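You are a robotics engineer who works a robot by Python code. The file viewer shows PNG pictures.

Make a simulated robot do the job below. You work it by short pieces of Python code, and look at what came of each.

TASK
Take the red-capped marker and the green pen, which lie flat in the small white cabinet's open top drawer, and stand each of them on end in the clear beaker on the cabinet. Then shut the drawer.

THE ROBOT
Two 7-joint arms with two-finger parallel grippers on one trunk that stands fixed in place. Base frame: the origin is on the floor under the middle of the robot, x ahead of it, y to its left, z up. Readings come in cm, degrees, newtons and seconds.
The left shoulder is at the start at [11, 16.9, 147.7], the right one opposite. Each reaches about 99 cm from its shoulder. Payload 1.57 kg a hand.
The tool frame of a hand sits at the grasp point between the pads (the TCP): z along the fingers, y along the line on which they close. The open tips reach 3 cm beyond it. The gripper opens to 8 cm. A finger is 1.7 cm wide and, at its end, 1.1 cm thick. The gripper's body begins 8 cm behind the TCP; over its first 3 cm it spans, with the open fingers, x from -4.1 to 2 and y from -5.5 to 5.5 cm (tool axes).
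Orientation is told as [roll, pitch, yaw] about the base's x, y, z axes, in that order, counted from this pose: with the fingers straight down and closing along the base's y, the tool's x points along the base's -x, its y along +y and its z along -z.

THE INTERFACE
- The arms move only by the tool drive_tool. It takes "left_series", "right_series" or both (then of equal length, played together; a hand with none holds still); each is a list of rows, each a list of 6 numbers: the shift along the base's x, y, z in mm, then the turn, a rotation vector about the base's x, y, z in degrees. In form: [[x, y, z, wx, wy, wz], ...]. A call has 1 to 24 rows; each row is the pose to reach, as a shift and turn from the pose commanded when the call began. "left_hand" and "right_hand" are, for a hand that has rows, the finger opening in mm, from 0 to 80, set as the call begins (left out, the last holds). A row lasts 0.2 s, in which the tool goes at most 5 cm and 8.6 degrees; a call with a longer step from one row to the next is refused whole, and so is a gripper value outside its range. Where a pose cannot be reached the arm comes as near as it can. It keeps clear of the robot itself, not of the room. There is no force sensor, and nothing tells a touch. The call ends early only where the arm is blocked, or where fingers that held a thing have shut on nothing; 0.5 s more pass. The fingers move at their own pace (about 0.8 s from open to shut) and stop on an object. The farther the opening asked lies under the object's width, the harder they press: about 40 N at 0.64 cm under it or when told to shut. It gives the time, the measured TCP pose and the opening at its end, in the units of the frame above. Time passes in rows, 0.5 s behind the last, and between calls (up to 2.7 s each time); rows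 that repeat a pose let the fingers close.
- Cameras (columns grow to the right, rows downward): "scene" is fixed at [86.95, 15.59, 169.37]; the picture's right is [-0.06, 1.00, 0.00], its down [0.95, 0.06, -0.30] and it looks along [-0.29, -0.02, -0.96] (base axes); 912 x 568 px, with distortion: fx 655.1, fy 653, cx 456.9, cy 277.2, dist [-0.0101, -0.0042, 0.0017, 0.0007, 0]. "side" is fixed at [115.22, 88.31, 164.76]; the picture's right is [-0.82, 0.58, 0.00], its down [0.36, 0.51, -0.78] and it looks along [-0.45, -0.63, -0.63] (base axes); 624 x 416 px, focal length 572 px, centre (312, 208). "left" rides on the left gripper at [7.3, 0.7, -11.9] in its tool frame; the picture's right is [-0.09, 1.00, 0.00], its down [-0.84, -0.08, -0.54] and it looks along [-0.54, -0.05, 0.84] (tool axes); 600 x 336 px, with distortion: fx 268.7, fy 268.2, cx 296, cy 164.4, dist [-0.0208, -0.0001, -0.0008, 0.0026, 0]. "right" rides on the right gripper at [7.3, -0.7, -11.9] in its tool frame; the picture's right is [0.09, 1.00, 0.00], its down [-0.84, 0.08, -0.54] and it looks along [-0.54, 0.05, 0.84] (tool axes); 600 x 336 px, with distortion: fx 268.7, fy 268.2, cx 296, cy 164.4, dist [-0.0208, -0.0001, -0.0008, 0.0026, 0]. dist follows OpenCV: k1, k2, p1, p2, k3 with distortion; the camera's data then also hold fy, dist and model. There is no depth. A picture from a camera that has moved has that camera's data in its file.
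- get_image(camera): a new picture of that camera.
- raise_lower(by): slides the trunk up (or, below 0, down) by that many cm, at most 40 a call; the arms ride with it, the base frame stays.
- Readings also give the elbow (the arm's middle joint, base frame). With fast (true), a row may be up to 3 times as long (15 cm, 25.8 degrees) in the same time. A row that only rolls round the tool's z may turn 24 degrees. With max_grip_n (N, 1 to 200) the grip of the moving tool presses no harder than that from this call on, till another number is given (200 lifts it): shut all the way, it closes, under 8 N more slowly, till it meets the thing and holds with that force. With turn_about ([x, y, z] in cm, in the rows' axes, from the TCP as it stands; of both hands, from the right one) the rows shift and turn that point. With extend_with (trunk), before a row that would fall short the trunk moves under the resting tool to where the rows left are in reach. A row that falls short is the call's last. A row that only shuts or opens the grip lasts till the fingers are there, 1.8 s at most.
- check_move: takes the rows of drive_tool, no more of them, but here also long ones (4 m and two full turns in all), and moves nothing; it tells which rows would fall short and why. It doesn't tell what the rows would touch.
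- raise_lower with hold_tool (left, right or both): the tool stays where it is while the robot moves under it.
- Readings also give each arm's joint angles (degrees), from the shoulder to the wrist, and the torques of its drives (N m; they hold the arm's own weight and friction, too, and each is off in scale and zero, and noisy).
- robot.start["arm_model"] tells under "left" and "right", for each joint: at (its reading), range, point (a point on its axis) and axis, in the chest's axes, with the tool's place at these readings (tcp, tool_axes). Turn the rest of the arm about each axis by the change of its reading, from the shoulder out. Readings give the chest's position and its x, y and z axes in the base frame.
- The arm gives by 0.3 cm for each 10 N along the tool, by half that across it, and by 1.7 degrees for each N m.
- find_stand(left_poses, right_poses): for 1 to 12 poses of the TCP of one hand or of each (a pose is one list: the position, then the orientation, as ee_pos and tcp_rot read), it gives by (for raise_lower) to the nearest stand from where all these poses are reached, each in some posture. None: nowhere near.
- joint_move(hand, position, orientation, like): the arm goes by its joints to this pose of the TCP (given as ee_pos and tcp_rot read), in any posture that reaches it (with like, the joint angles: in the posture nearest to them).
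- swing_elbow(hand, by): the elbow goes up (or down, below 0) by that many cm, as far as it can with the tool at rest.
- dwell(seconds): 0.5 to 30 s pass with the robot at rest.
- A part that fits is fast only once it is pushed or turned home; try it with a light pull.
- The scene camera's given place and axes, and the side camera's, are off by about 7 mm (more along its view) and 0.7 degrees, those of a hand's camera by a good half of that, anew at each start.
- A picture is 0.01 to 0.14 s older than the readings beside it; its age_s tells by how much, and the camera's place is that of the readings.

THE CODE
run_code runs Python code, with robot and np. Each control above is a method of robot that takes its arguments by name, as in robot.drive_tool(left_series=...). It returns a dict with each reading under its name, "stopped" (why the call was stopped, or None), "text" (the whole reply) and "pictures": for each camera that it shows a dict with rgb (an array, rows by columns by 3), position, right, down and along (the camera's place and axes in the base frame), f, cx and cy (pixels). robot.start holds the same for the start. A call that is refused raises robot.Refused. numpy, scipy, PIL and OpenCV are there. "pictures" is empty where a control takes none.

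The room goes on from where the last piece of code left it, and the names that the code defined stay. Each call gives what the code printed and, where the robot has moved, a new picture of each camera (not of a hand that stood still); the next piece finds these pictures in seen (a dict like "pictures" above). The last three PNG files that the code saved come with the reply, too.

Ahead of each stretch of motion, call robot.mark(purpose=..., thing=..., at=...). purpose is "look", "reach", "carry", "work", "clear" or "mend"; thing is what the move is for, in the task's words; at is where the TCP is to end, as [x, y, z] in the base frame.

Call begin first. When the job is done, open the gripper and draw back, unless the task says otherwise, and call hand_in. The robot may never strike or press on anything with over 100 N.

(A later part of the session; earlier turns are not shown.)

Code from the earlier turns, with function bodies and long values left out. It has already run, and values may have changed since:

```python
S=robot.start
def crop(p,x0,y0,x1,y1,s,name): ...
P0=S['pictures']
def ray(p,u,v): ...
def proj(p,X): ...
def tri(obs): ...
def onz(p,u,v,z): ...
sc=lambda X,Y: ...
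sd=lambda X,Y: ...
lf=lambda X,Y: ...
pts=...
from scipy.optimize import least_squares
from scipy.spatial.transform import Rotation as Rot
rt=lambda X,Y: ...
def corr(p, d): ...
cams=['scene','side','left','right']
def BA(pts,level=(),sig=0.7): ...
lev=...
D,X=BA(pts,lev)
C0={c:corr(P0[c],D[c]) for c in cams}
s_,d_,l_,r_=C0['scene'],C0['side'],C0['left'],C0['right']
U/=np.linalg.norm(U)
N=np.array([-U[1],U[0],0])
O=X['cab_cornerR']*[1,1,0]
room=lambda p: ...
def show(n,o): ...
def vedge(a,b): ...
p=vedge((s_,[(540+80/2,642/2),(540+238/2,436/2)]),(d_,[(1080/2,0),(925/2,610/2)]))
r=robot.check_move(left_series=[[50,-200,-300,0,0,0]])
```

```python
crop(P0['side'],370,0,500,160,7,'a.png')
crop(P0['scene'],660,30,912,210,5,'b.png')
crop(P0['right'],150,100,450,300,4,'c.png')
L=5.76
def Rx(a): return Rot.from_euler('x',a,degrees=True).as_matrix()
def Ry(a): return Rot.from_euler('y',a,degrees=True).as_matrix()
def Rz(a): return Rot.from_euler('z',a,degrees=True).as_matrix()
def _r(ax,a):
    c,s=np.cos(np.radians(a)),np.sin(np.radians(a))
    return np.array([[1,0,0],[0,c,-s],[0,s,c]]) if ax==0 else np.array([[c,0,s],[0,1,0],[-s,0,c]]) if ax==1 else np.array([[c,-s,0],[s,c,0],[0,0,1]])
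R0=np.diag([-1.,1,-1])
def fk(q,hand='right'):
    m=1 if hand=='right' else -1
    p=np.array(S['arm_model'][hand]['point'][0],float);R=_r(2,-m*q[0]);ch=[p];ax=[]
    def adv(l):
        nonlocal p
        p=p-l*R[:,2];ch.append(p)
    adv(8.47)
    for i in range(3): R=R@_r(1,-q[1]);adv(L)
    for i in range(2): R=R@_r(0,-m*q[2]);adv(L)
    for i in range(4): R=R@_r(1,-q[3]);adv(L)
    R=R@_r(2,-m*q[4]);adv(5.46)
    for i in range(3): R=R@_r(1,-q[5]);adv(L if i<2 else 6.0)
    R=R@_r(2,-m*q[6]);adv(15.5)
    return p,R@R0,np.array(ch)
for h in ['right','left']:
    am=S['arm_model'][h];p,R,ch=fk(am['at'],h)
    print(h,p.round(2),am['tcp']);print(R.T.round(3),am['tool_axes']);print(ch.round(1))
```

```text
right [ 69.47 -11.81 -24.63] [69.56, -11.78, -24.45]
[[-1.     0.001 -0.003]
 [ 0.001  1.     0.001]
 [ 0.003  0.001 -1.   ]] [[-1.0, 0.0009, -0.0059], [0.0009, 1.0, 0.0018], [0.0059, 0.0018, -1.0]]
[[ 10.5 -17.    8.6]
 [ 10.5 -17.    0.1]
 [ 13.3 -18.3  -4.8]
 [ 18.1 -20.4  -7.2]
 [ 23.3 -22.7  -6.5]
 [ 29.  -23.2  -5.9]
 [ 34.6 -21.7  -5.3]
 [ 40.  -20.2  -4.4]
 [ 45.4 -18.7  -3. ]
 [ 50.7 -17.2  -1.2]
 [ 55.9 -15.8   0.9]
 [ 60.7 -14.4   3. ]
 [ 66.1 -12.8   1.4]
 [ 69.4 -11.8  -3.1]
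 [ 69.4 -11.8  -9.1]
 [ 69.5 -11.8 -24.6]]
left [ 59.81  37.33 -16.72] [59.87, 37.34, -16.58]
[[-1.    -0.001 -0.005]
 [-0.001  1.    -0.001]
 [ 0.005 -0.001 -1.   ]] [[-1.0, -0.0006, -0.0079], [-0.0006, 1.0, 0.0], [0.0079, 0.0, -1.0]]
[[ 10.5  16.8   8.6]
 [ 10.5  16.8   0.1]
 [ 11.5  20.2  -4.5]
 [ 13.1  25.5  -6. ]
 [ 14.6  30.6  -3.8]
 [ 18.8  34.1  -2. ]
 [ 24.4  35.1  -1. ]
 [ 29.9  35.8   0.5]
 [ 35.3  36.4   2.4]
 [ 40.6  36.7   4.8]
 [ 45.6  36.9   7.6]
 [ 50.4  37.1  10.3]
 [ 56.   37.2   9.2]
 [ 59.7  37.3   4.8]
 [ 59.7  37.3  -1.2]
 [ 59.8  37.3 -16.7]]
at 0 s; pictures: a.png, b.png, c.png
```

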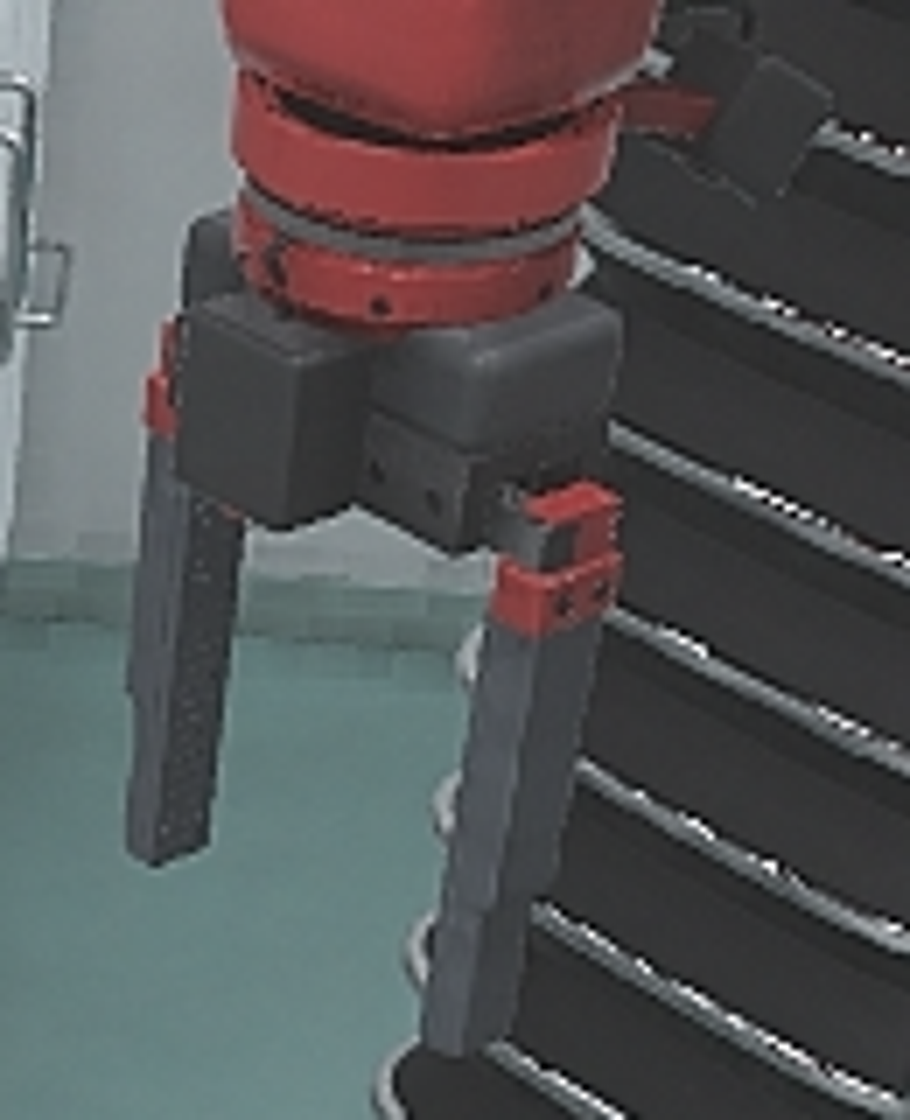

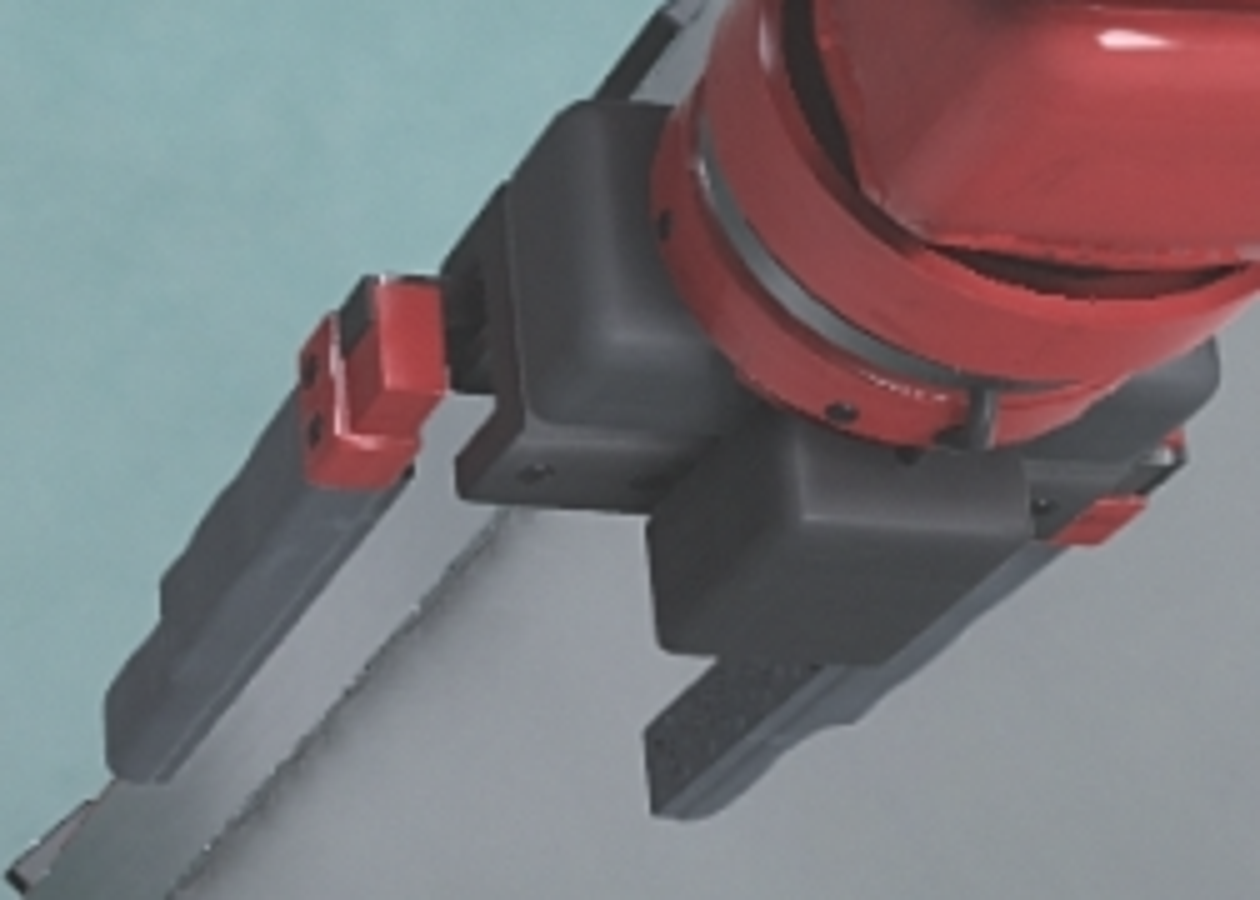

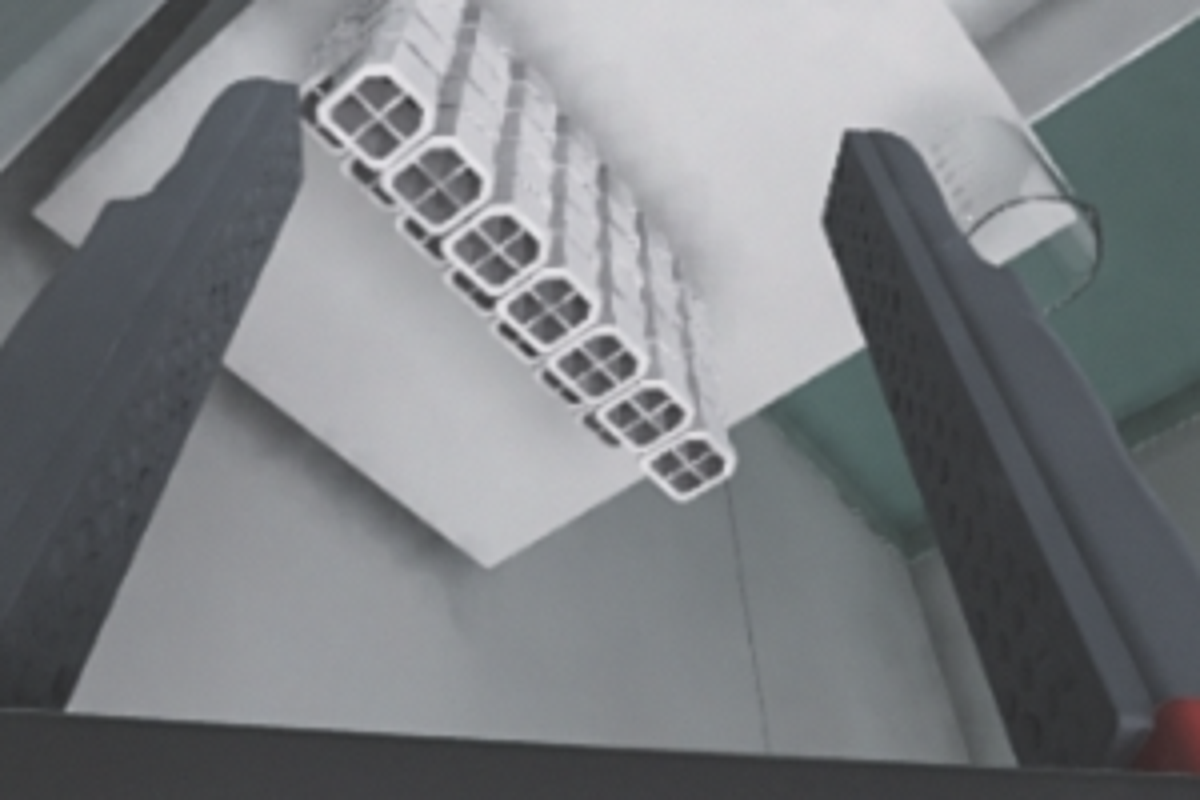

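```python
def Rtool(rpy): return Rot.from_euler('xyz',rpy,degrees=True).as_matrix()@R0
def rpy_of(R): return Rot.from_matrix(R@R0).as_euler('xyz',degrees=True)
def tp(r,h,v): return np.array(r[h+'_ee_pos'])+Rtool(r[h+'_tcp_rot'])@np.array(v,float)
known=[(tp(S,'left',[.85,4,3]),'scene',789,177),(tp(S,'left',[-.85,4,3]),'scene',791,193),(tp(S,'left',[-.85,-4,3]),'scene',693.6,186.4),
(tp(S,'left',[-.85,-4,3]),'side',370+160/7,866/7),(tp(S,'left',[.85,-4,3]),'side',370+208/7,845/7),
(tp(S,'right',[.85,-4,3]),'right',150+298/4,100+84/4),(tp(S,'right',[-.85,-4,3]),'right',150+303/4,100+178/4),
(tp(S,'right',[.85,4,3]),'right',150+846/4,100+130/4),(tp(S,'right',[-.85,4,3]),'right',150+823/4,100+222/4)]
for Xk,c,u,v in known: print(c,(round(u,1),round(v,1)),proj(P0[c],Xk)[0].round(1),proj(C0[c],Xk)[0].round(1))
rng=np.array(S['arm_model']['right']['range'])
def ik(p,R,q0,hand='right',it=40):
    q=np.array(q0,float)
    for _ in range(it):
        p0,Ra,_c=fk(q,hand);e=np.r_[p-p0,20*Rot.from_matrix(R@Ra.T).as_rotvec()]
        if np.linalg.norm(e)<.02: break
        J=np.zeros((6,7))
        for j in range(7):
            d=q.copy();d[j]+=.01;p1,R1,_c=fk(d,hand);W=R1@Ra.T;J[:,j]=np.r_[p1-p0,10*np.array([W[2,1]-W[1,2],W[0,2]-W[2,0],W[1,0]-W[0,1]])]/.01
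        act=np.ones(7,bool)
        for k in range(3):
            Jm=J*act;dq=Jm.T@np.linalg.solve(Jm@Jm.T+.002*np.eye(6),e)
            bad=((q+dq>rng[:,1])&(q>=rng[:,1]-1e-6))|((q+dq<rng[:,0])&(q<=rng[:,0]+1e-6))
            if not bad.any():break
            act&=~bad
        dq*=min(1,6/np.abs(dq).max());q=np.clip(q+dq,rng[:,0],rng[:,1])
    return q,np.linalg.norm(e)
def chest(r): return np.array(r['chest position']),np.array(r['chest axes']).T
def hd(a): return np.array([np.cos(np.radians(a)),np.sin(np.radians(a)),0])
def rv(ax,a): return Rot.from_rotvec(np.array(ax,float)/np.linalg.norm(ax)*np.radians(a)).as_matrix()
def Rpoint(heading,tilt): # camera below, fingers point to heading
    return Rz(heading)@Ry(-tilt)@R0
def interp(p0,Ra,p1,Rb,n):
    w=Rot.from_matrix(Rb@Ra.T).as_rotvec()
    return [(np.array(p0)+(np.array(p1)-p0)*t,Rot.from_rotvec(w*t).as_matrix()@Ra) for t in np.arange(1,n+1)/n]
def sim(path,q,cp,hand='right',every=4):
    c,Rc=cp
    for i,(p,R) in enumerate(path):
        q,e=ik(Rc.T@(p-c),Rc.T@R,q,hand)
        if e>.1 or i%every==every-1 or i==len(path)-1: print(i,np.round(p,1),q.round(0),round(e,2))
    return q
c0,Rc0=chest(S);c40=(c0-[0,0,40],Rc0)
q0=np.array(S['right_joint angles'])
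# marker: grip near butt, camera on cap side (A) or on butt side (B)
for yaw in (-111.7,68.3):
  for roll in (8,12):
    Rg=rv(hd(68.3),-roll)@Rz(yaw)@R0
    G=np.array([69.1,6.4,54.5]);pg=G-2.2*Rg[:,2]
    print(yaw,roll,Rg[:,2].round(2),pg.round(1))
    q=sim(interp(np.array(S['right_ee_pos'])-[0,0,40],R0,pg,Rg,16),q0,c40,every=8)
    print(robot.find_stand(right_poses=[list(pg)+list(rpy_of(Rg))])['text'])
```

```text
scene (789, 177) [780.5 167.1] [784.3 176.8]
scene (791, 193) [782.2 185.2] [785.9 194.8]
scene (693.6, 186.4) [687.3 179.5] [691.5 188.4]
side (392.9, 123.7) [391.7 128.5] [391.5 125.4]
side (399.7, 120.7) [400.  125.2] [399.8 122.1]
right (224.5, 121.0) [231.3 114.4] [230.3 117.2]
right (225.8, 144.5) [232.4 139.7] [231.3 142.3]
right (361.5, 132.5) [364.2 125.6] [362.5 128.8]
right (355.8, 155.5) [358.2 149.9] [356.5 152.8]
-111.7 8 [ 0.13 -0.05 -0.99] [68.8  6.5 56.7]
7 [69.6 -2.5 65.4] [ 13.  25. -19.   8. -10. -36.  77.] 0.01
15 [68.8  6.5 56.7] [-12.  26.  -9.   3. -10. -29. 141.] 0.01
by: -60.0
-111.7 12 [ 0.19 -0.08 -0.98] [68.7  6.6 56.7]
7 [69.5 -2.5 65.4] [ 16.  24. -22.  10. -15. -36.  76.] 0.01
15 [68.7  6.6 56.7] [ -8.  23. -12.   7. -18. -30. 142.] 0.01
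by: -60.0
68.3 8 [ 0.13 -0.05 -0.99] [68.8  6.5 56.7]
7 [69.6 -2.5 65.4] [ 15.  32. -21.  -1.  -0. -30.  -8.] 0.01
15 [68.8  6.5 56.7] [-10.  28. -10.   0.  -9. -26. -37.] 0.01
by: -60.0
68.3 12 [ 0.19 -0.08 -0.98] [68.7  6.6 56.7]
7 [69.5 -2.5 65.4] [ 17.  32. -23.  -1.  -1. -29.  -6.] 0.01
15 [68.7  6.6 56.7] [ -1.  29. -17.  -2. -13. -24. -31.] 0.01
by: -60.0
at 0 s; pictures: scene, side
```

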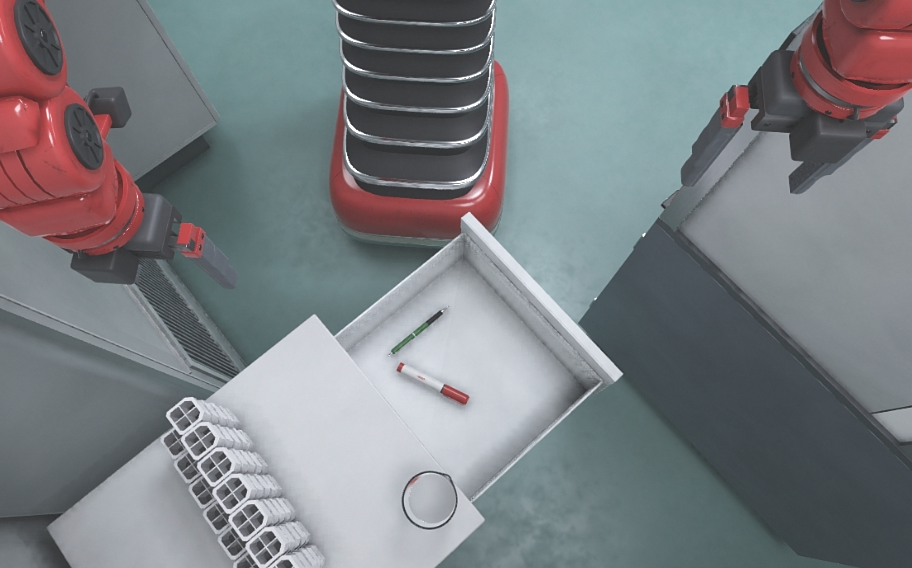

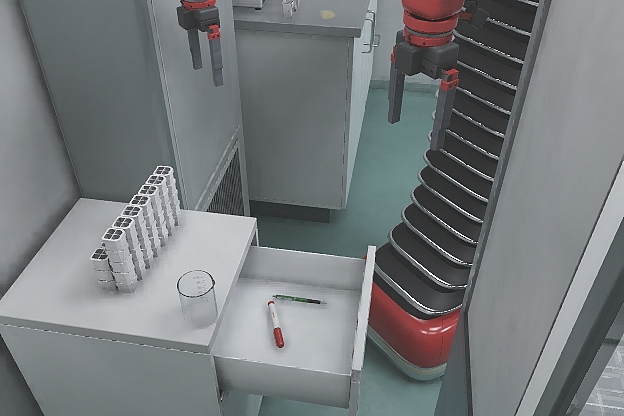

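```python
def rows_for(path,p0,Ra,dz=0):
    return [list(np.r_[(np.array(p)+[0,0,dz]-p0)*10,np.degrees(Rot.from_matrix(R@Ra.T).as_rotvec())].round(3)) for p,R in path]
ps=np.array(S['right_ee_pos']);Rs=Rtool(S['right_tcp_rot'])
for h in (40,46):
  for yaw in (-111.7,):
    Rg=rv(hd(68.3),-10)@Rz(yaw)@R0;pg=np.array([69.1,6.4,54.5])-2.2*Rg[:,2]
    pup=np.array([67,7,78.])
    Rr=Rpoint(15,70);pr=np.array([91,12.5,84.5])-2.2*Rr[:,2]
    path=interp(ps-[0,0,h],Rs,pup,Rg,5)+interp(pup,Rg,pg,Rg,3)+interp(pg,Rg,pup,Rg,3)+interp(pup,Rg,pr+[0,0,12],Rr,10)+interp(pr+[0,0,12],Rr,pr,Rr,3)
    print(h,robot.check_move(right_series=rows_for(path,ps,Rs,h))['text'])
    sim(path,q0,(c0-[0,0,h],Rc0),every=1 if h==40 else 4)
```

```text
40 every row is in reach
0 [69.6 -7.9 75. ] [ 21.  30. -20.   7.   1. -39.  42.] 0.01
1 [69.  -4.2 75.7] [ 21.  30. -23.   8.  -1. -39.  69.] 0.0
2 [68.3 -0.4 76.5] [ 19.  30. -24.   8.  -3. -39.  95.] 0.02
3 [67.7  3.3 77.2] [ 13.  31. -24.   8.  -5. -39. 121.] 0.01
4 [67.  7. 78.] [  4.  31. -21.   7.  -7. -39. 146.] 0.01
5 [67.6  6.8 70.9] [  6.  29. -23.   6. -11. -36. 146.] 0.0
6 [68.2  6.7 63.8] [  5.  28. -21.   4. -13. -31. 147.] 0.01
7 [68.7  6.5 56.7] [ -5.  27. -14.   1. -12. -27. 146.] 0.01
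8 [68.2  6.7 63.8] [  5.  28. -21.   3. -12. -31. 148.] 0.0
9 [67.6  6.8 70.9] [  8.  30. -23.   5. -10. -35. 147.] 0.01
10 [67.  7. 78.] [  5.  32. -21.   7.  -5. -38. 147.] 0.01
11 [69.2  7.5 79.9] [  2.  36. -20.   2.  -5. -34. 138.] 0.01
12 [71.4  8.  81.9] [ -4.  37. -18.  -0. -11. -32. 128.] 0.01
13 [73.6  8.5 83.8] [ -7.  37. -18.  -0. -17. -31. 118.] 0.01
14 [75.8  9.  85.7] [ -6.  37. -19.  -0. -23. -29. 108.] 0.0
15 [78.   9.5 87.6] [ -4.  37. -20.  -0. -26. -27.  99.] 0.01
16 [80.2 10.  89.6] [ -1.  37. -22.  -0. -29. -25.  89.] 0.0
17 [82.4 10.5 91.5] [  2.  37. -23.  -0. -30. -22.  79.] 0.01
18 [84.6 11.  93.4] [  4.  37. -22.  -1. -30. -19.  67.] 0.01
19 [86.8 11.5 95.3] [  4.  37. -20.  -1. -26. -15.  51.] 0.01
20 [89.  12.  97.3] [ -2.  37. -14.  -2. -16. -12.  27.] 0.01
21 [89.  12.  93.3] [  2.  35. -17.  -0. -22. -12.  31.] 0.0
22 [89.  12.  89.3] [  3.  32. -18.   1. -27. -12.  32.] 0.02
23 [89.  12.  85.3] [  2.  30. -17.   2. -31. -11.  32.] 0.02
46 right hand would fall short: row 21 (row 21: joint 2 at its end (1 is at the shoulder); short by 0.4 cm and 2.0 degrees; another posture of the arm reaches the last pose; with extend_with the robot looks for a place from which the rows are in reach)
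3 [67.7  3.3 76. ] [ 12.  34. -22.   6.   3. -39. 123.] 0.01
7 [68.7  6.5 56.7] [  3.  30. -19.   0.  -9. -28. 148.] 0.01
11 [69.2  7.5 79.9] [ -7.  37. -14.   3.  -6. -37. 133.] 0.02
15 [78.   9.5 87.6] [-16.  37. -12.   2. -29. -30.  89.] 0.01
19 [86.8 11.5 95.3] [ -7.  37. -13.   1. -21. -18.  39.] 0.01
20 [89.  12.  97.3] [-22.  37.  -0.   1. -11. -14.  11.] 0.22
23 [89.  12.  85.3] [-22.  29.  -0.   8. -10. -16.  10.] 0.01
at 0 s; pictures: scene, side
```

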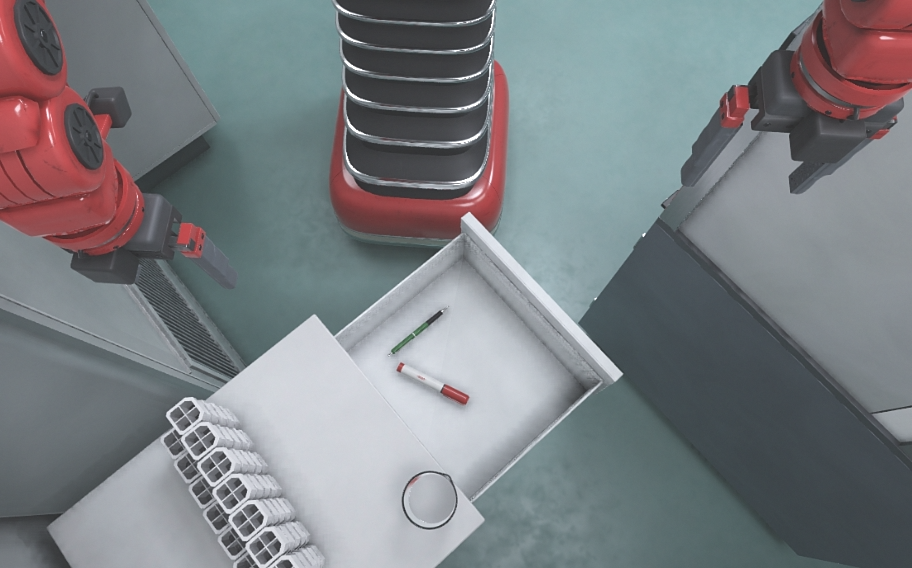

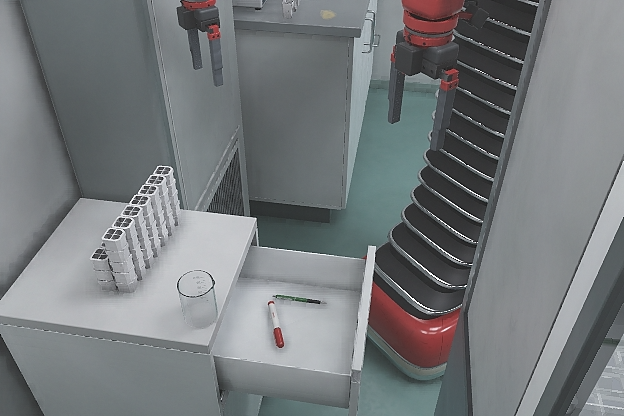

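```python
cmd=[ps.copy(),Rs.copy()]
log=[]
def curve(wps,n=240,blend=.12):
    # dense path through waypoints (p,R), corners rounded
    seg=[max(np.linalg.norm(np.array(b[0])-a[0])/5,np.degrees(Rot.from_matrix(b[1]@a[1].T).magnitude())/8.6,1e-3) for a,b in zip(wps,wps[1:])]
    path=[(np.array(wps[0][0],float),wps[0][1])]
    for s,a,b in zip(seg,wps,wps[1:]): path+=interp(np.array(a[0],float),a[1],b[0],b[1],max(2,int(round(s*30))))
    Pp=np.array([p for p,_ in path]);Q=Rot.from_matrix(np.array([R for _,R in path])).as_quat()
    for i in range(1,len(Q)):
        if Q[i]@Q[i-1]<0:Q[i]*=-1
    k=min(int(blend*100),len(Pp)-1)
    if len(wps)>2 and k>0:
        def sm(A):
            E=np.r_[2*A[0]-A[k:0:-1],A,2*A[-1]-A[-2:-k-2:-1]]
            return np.stack([np.convolve(E[:,j],np.ones(2*k+1)/(2*k+1),'valid') for j in range(A.shape[1])],1)
        Pp,Q=sm(Pp),sm(Q)
    return Pp,Rot.from_quat(Q)
from scipy.spatial.transform import Slerp
def plan(wps,vmax=4.0,wmax=8.0,blend=.2,start=None,ramp=1.5):
    st=start or cmd
    Pp,RR=curve([(st[0],st[1])]+list(wps),blend=blend)
    ds=np.maximum(np.linalg.norm(np.diff(Pp,axis=0),axis=1)/vmax,np.degrees((RR[1:]*RR[:-1].inv()).magnitude())/wmax)+1e-9
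    s=np.r_[0,np.cumsum(ds)];n=max(2,int(np.ceil(s[-1]+ramp)))
    t=np.linspace(0,n,n*20+1);v=np.clip(np.minimum(t,n-t)/ramp,0,1);x=np.r_[0,np.cumsum((v[1:]+v[:-1])/2)];x=np.minimum((x/x[-1]*s[-1])[20::20],s[-1])
    sl=Slerp(s,RR)
    return [(np.array([np.interp(a,s,Pp[:,j]) for j in range(3)]),sl(a).as_matrix()) for a in x]
def report(r):
    global last
    last=r
    print('stopped',r['stopped'],'t',r['time'],'pos',r['right_ee_pos'],'rot',r['right_tcp_rot'],'w',r['right_gripper_width'],'q',r['right_joint angles'])
    print('  cmd',cmd[0].round(2),rpy_of(cmd[1]).round(1),'left',r['left_ee_pos'],r['left_elbow'],'chest',r['chest position'],'tq',r['right_joint torques'])
def go(path,**kw):
    assert len(path)<=24,len(path)
    r=robot.drive_tool(right_series=rows_for(path,cmd[0],cmd[1]),**kw)
    cmd[0],cmd[1]=path[-1][0].copy(),path[-1][1].copy()
    report(r)
    if r['stopped']: print(r['text']); raise RuntimeError('stopped')
    return r
def snap(tag,cs=('scene','side','right')):
    d={'tag':tag,'r':last}
    for c in cs:
        d[c]=robot.get_image(camera=c)['pictures'][c];d[c]['name']=c
    log.append(d);return d
dm=hd(68.3)
Rg=rv(dm,-6)@rv(hd(158.3),-5)@Rz(68.3-180)@R0
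print(Rg.round(2))
G=X['mk_butt']+2.0*dm
pg=G-2.4*Rg[:,2]
pre=pg-9*Rg[:,2]
print(pg,pre,room(pre))
path=plan([(pre+[0,0,40],Rg)]);print(len(path))
t=robot.check_move(right_series=rows_for(path,*cmd))['text'];print(t)
if 'every row' in t:
    robot.mark(purpose='reach',thing='red-capped marker',at=[float(a) for a in pg.round(1)])
    go(path,right_hand=38)
    snap('high')
```

```text
[[ 0.36  0.92  0.13]
 [ 0.93 -0.37  0.04]
 [ 0.09  0.1  -0.99]]
[68.31178786  5.19266086 56.90678331] [67.15099685  4.81036561 65.82342026] [11.8  6.9 65.8]
16
every row is in reach
stopped None t 4.3 pos [66.97, 4.63, 106.07] rot [6.1, 5.1, -111.0] w 3.78 q [23.7, 31.6, -30.2, 0.5, 1.5, -28.9, 148.3]
  cmd [ 67.15   4.81 105.82] [   6.     5.  -111.2] left [60.65, 37.45, 122.03] [41.07, 36.94, 143.9] chest [0.35, 0.16, 139.06] tq [1.45, 8.95, 0.04, 2.75, -0.01, 0.13, -0.08]
at 4 s; pictures: scene, right, side
```

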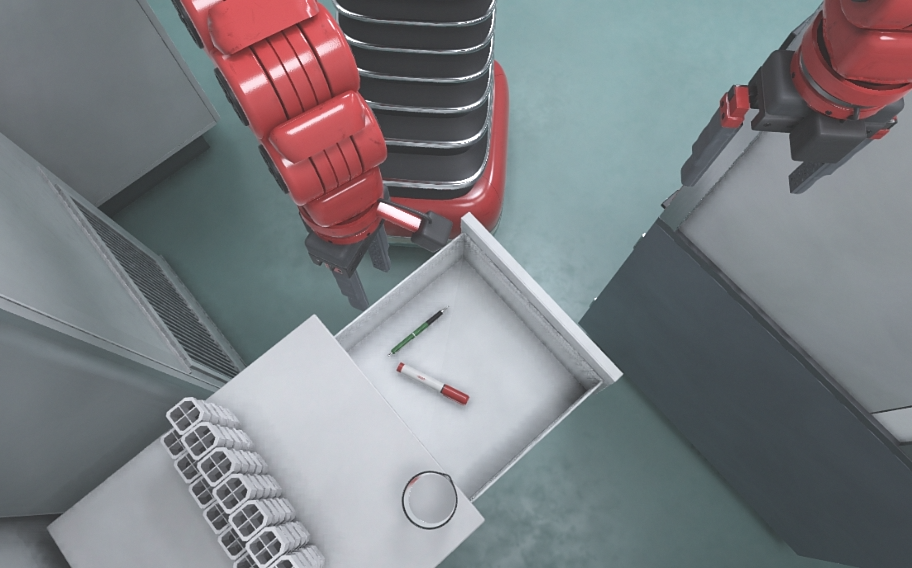

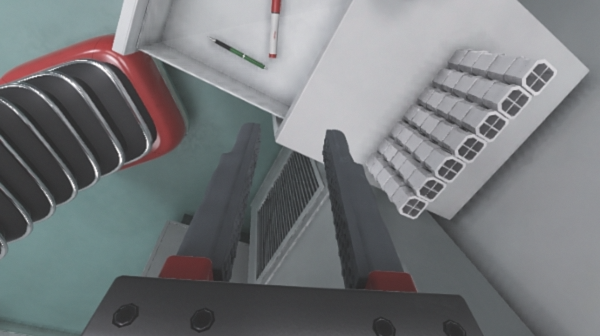

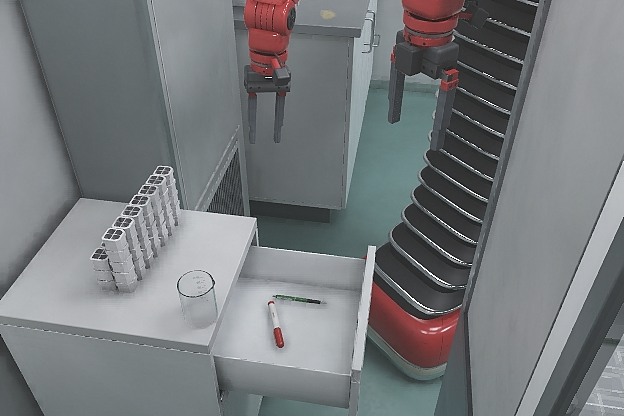

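```python
r=robot.raise_lower(by=-40);cmd[0]=cmd[0]-[0,0,40];report(r)
d=snap('pre')
print(d['right'].keys())
crop(log[0]['right'],100,0,420,200,4,'a.png')
crop(d['right'],60,0,420,220,4,'b.png')
crop(d['side'],220,200,380,360,7,'c.png')
```

```text
stopped None t 9.8 pos [67.03, 4.77, 66.09] rot [6.0, 5.0, -111.0] w 3.78 q [23.4, 31.6, -30.0, 0.5, 1.6, -29.0, 148.2]
  cmd [67.15  4.81 65.82] [   6.     5.  -111.2] left [60.66, 37.5, 82.05] [41.3, 36.49, 103.59] chest [0.28, 0.05, 98.95] tq [0.37, 9.61, 0.67, 2.6, -0.16, -0.07, -0.01]
dict_keys(['position', 'right', 'down', 'along', 'f', 'cx', 'cy', 'fy', 'dist', 'model', 'age_s', 'rgb', 'name'])
at 10 s; pictures: scene, right, left, side, a.png, b.png, c.png
```

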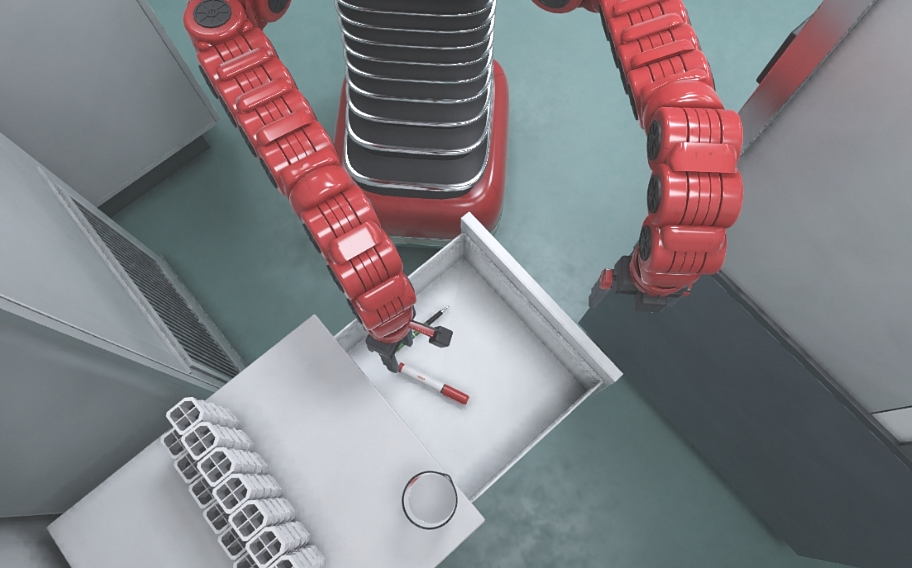

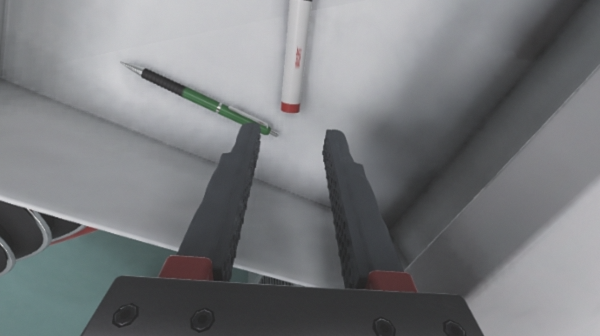

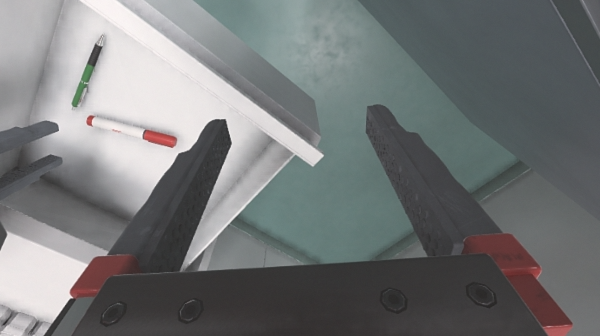

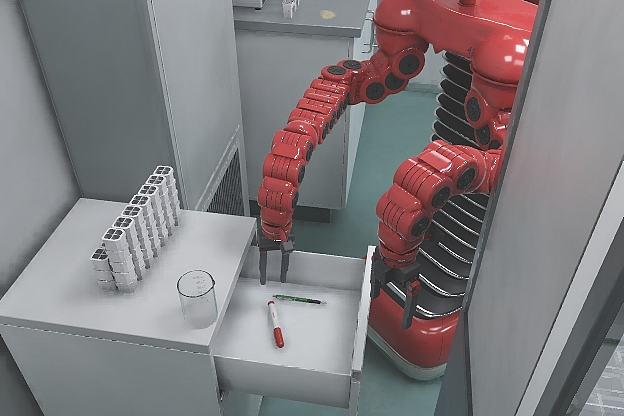

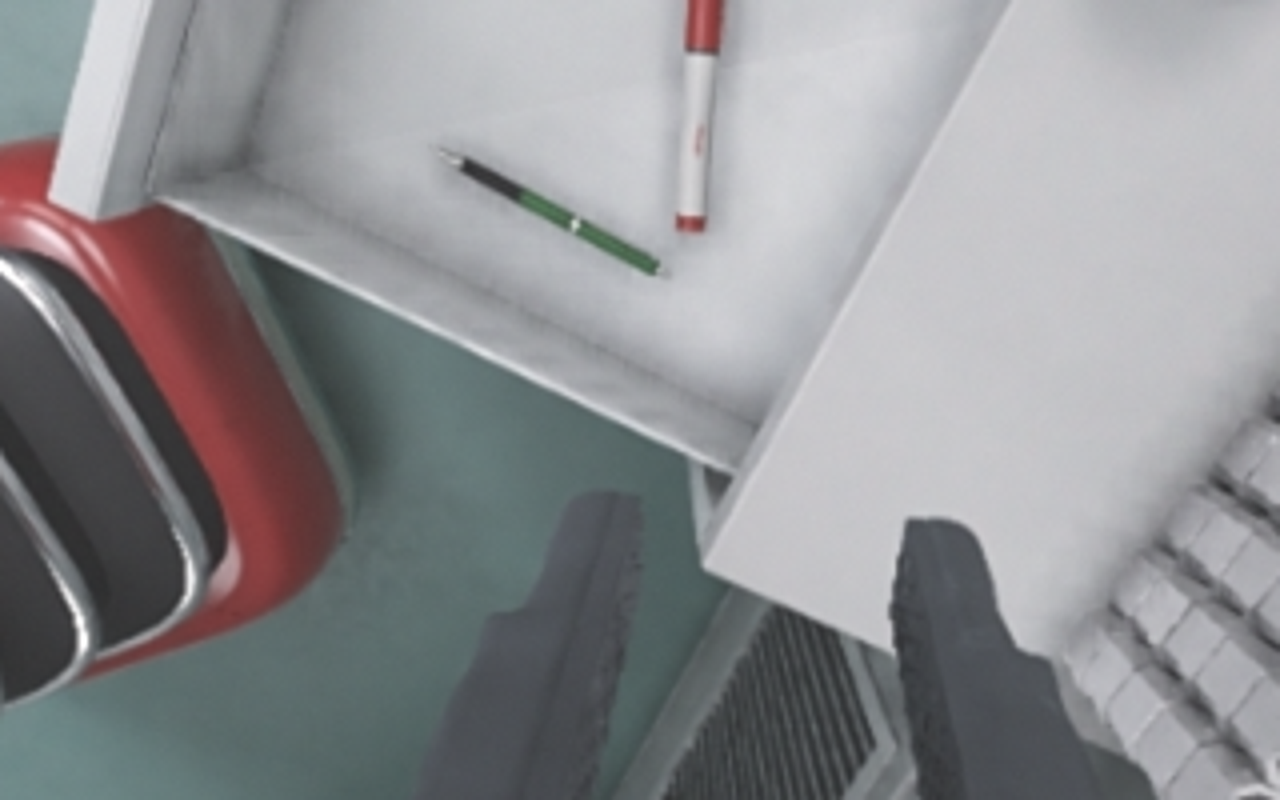

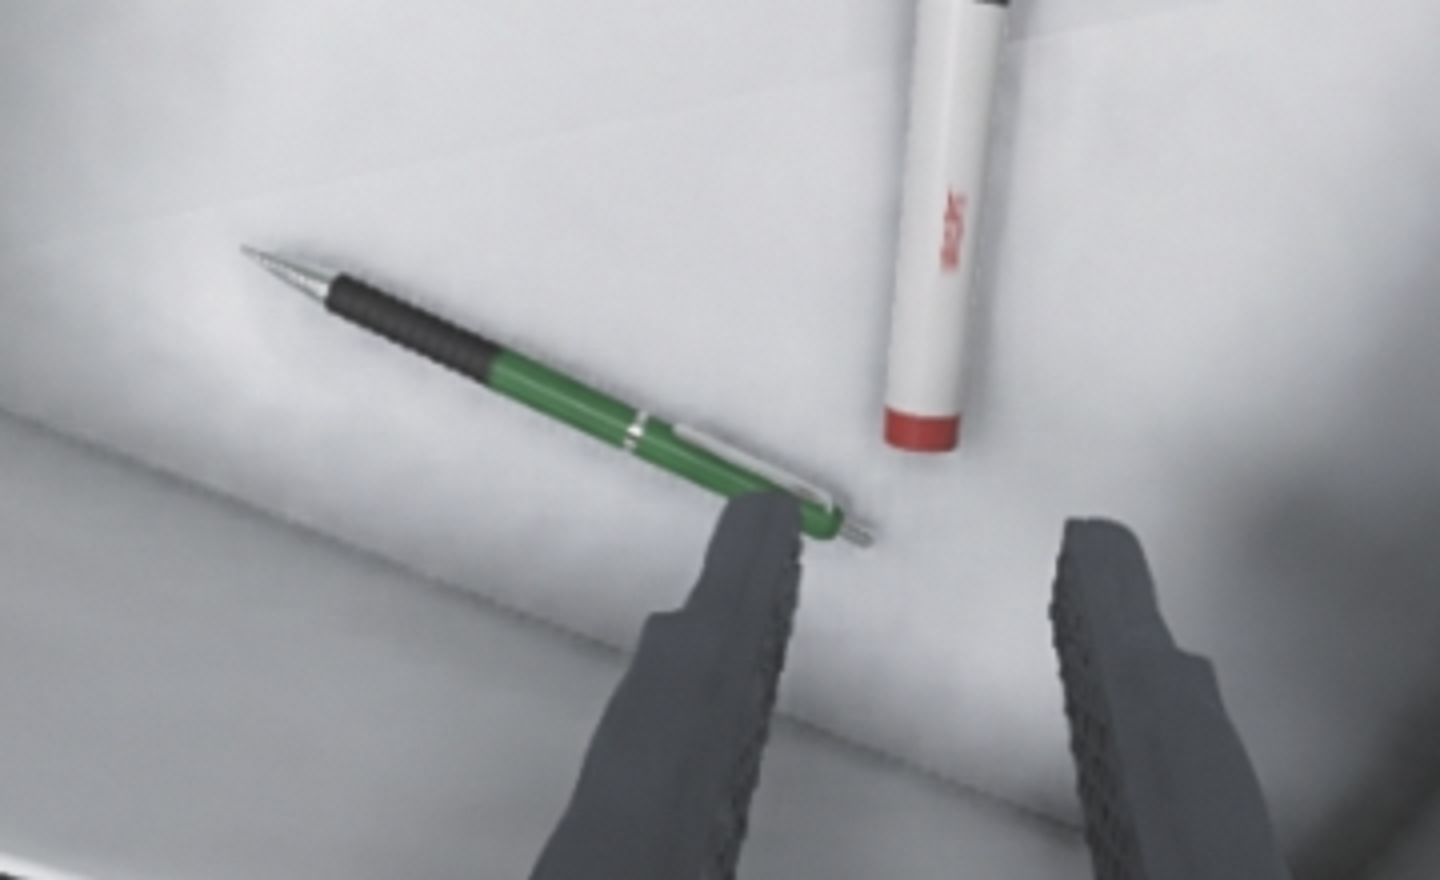

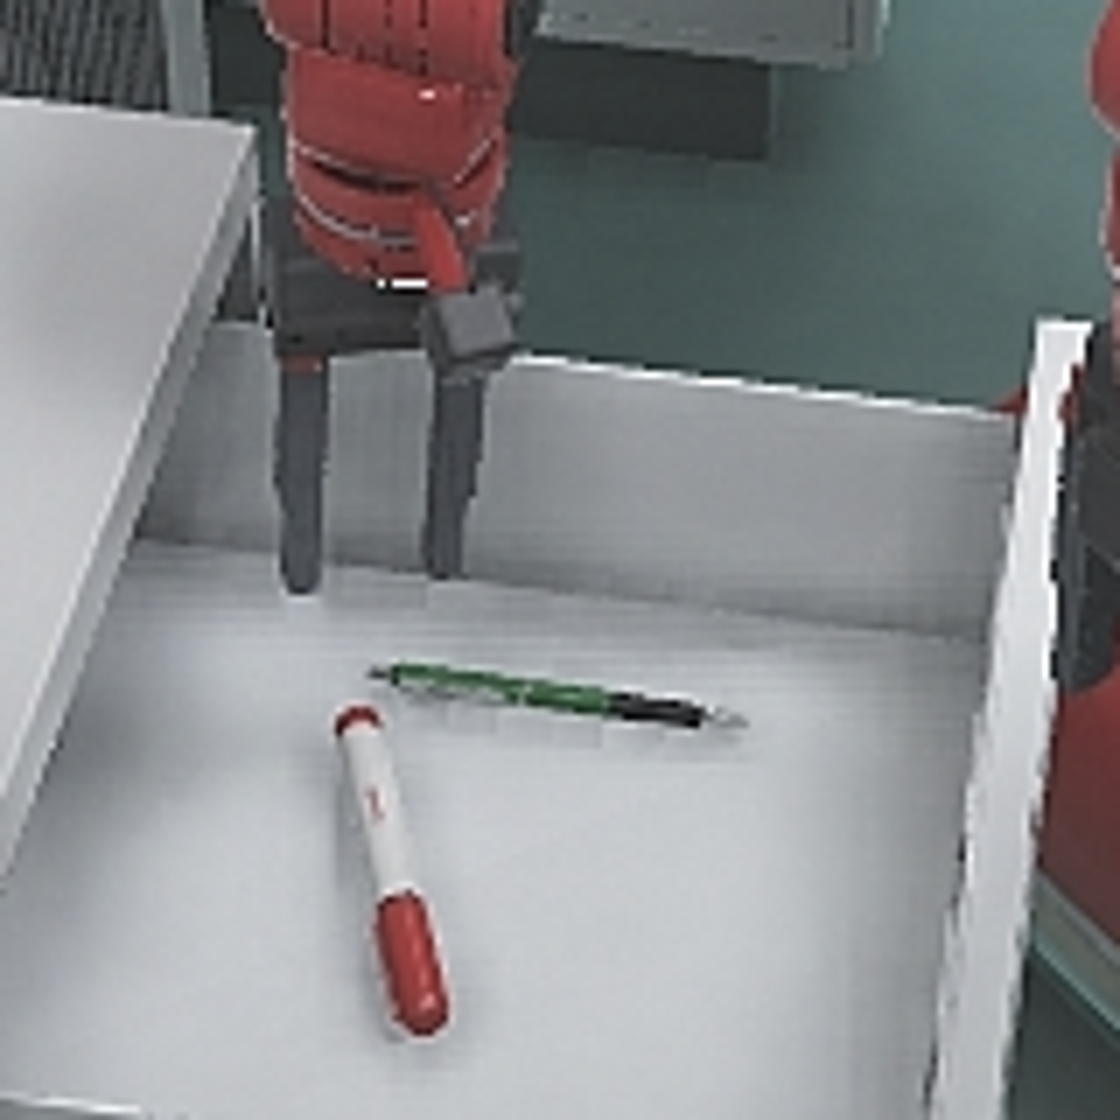

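```python
log[1]['left']=robot.get_image(camera='left')['pictures']['left'];log[1]['left']['name']='left'
crop(log[1]['left'],0,20,200,190,7,'a.png')
crop(log[1]['left'],260,80,360,190,7,'b.png')
crop(log[0]['scene'],300,220,420,330,8,'c.png')
```

```text
at 10 s; pictures: a.png, b.png, c.png
```

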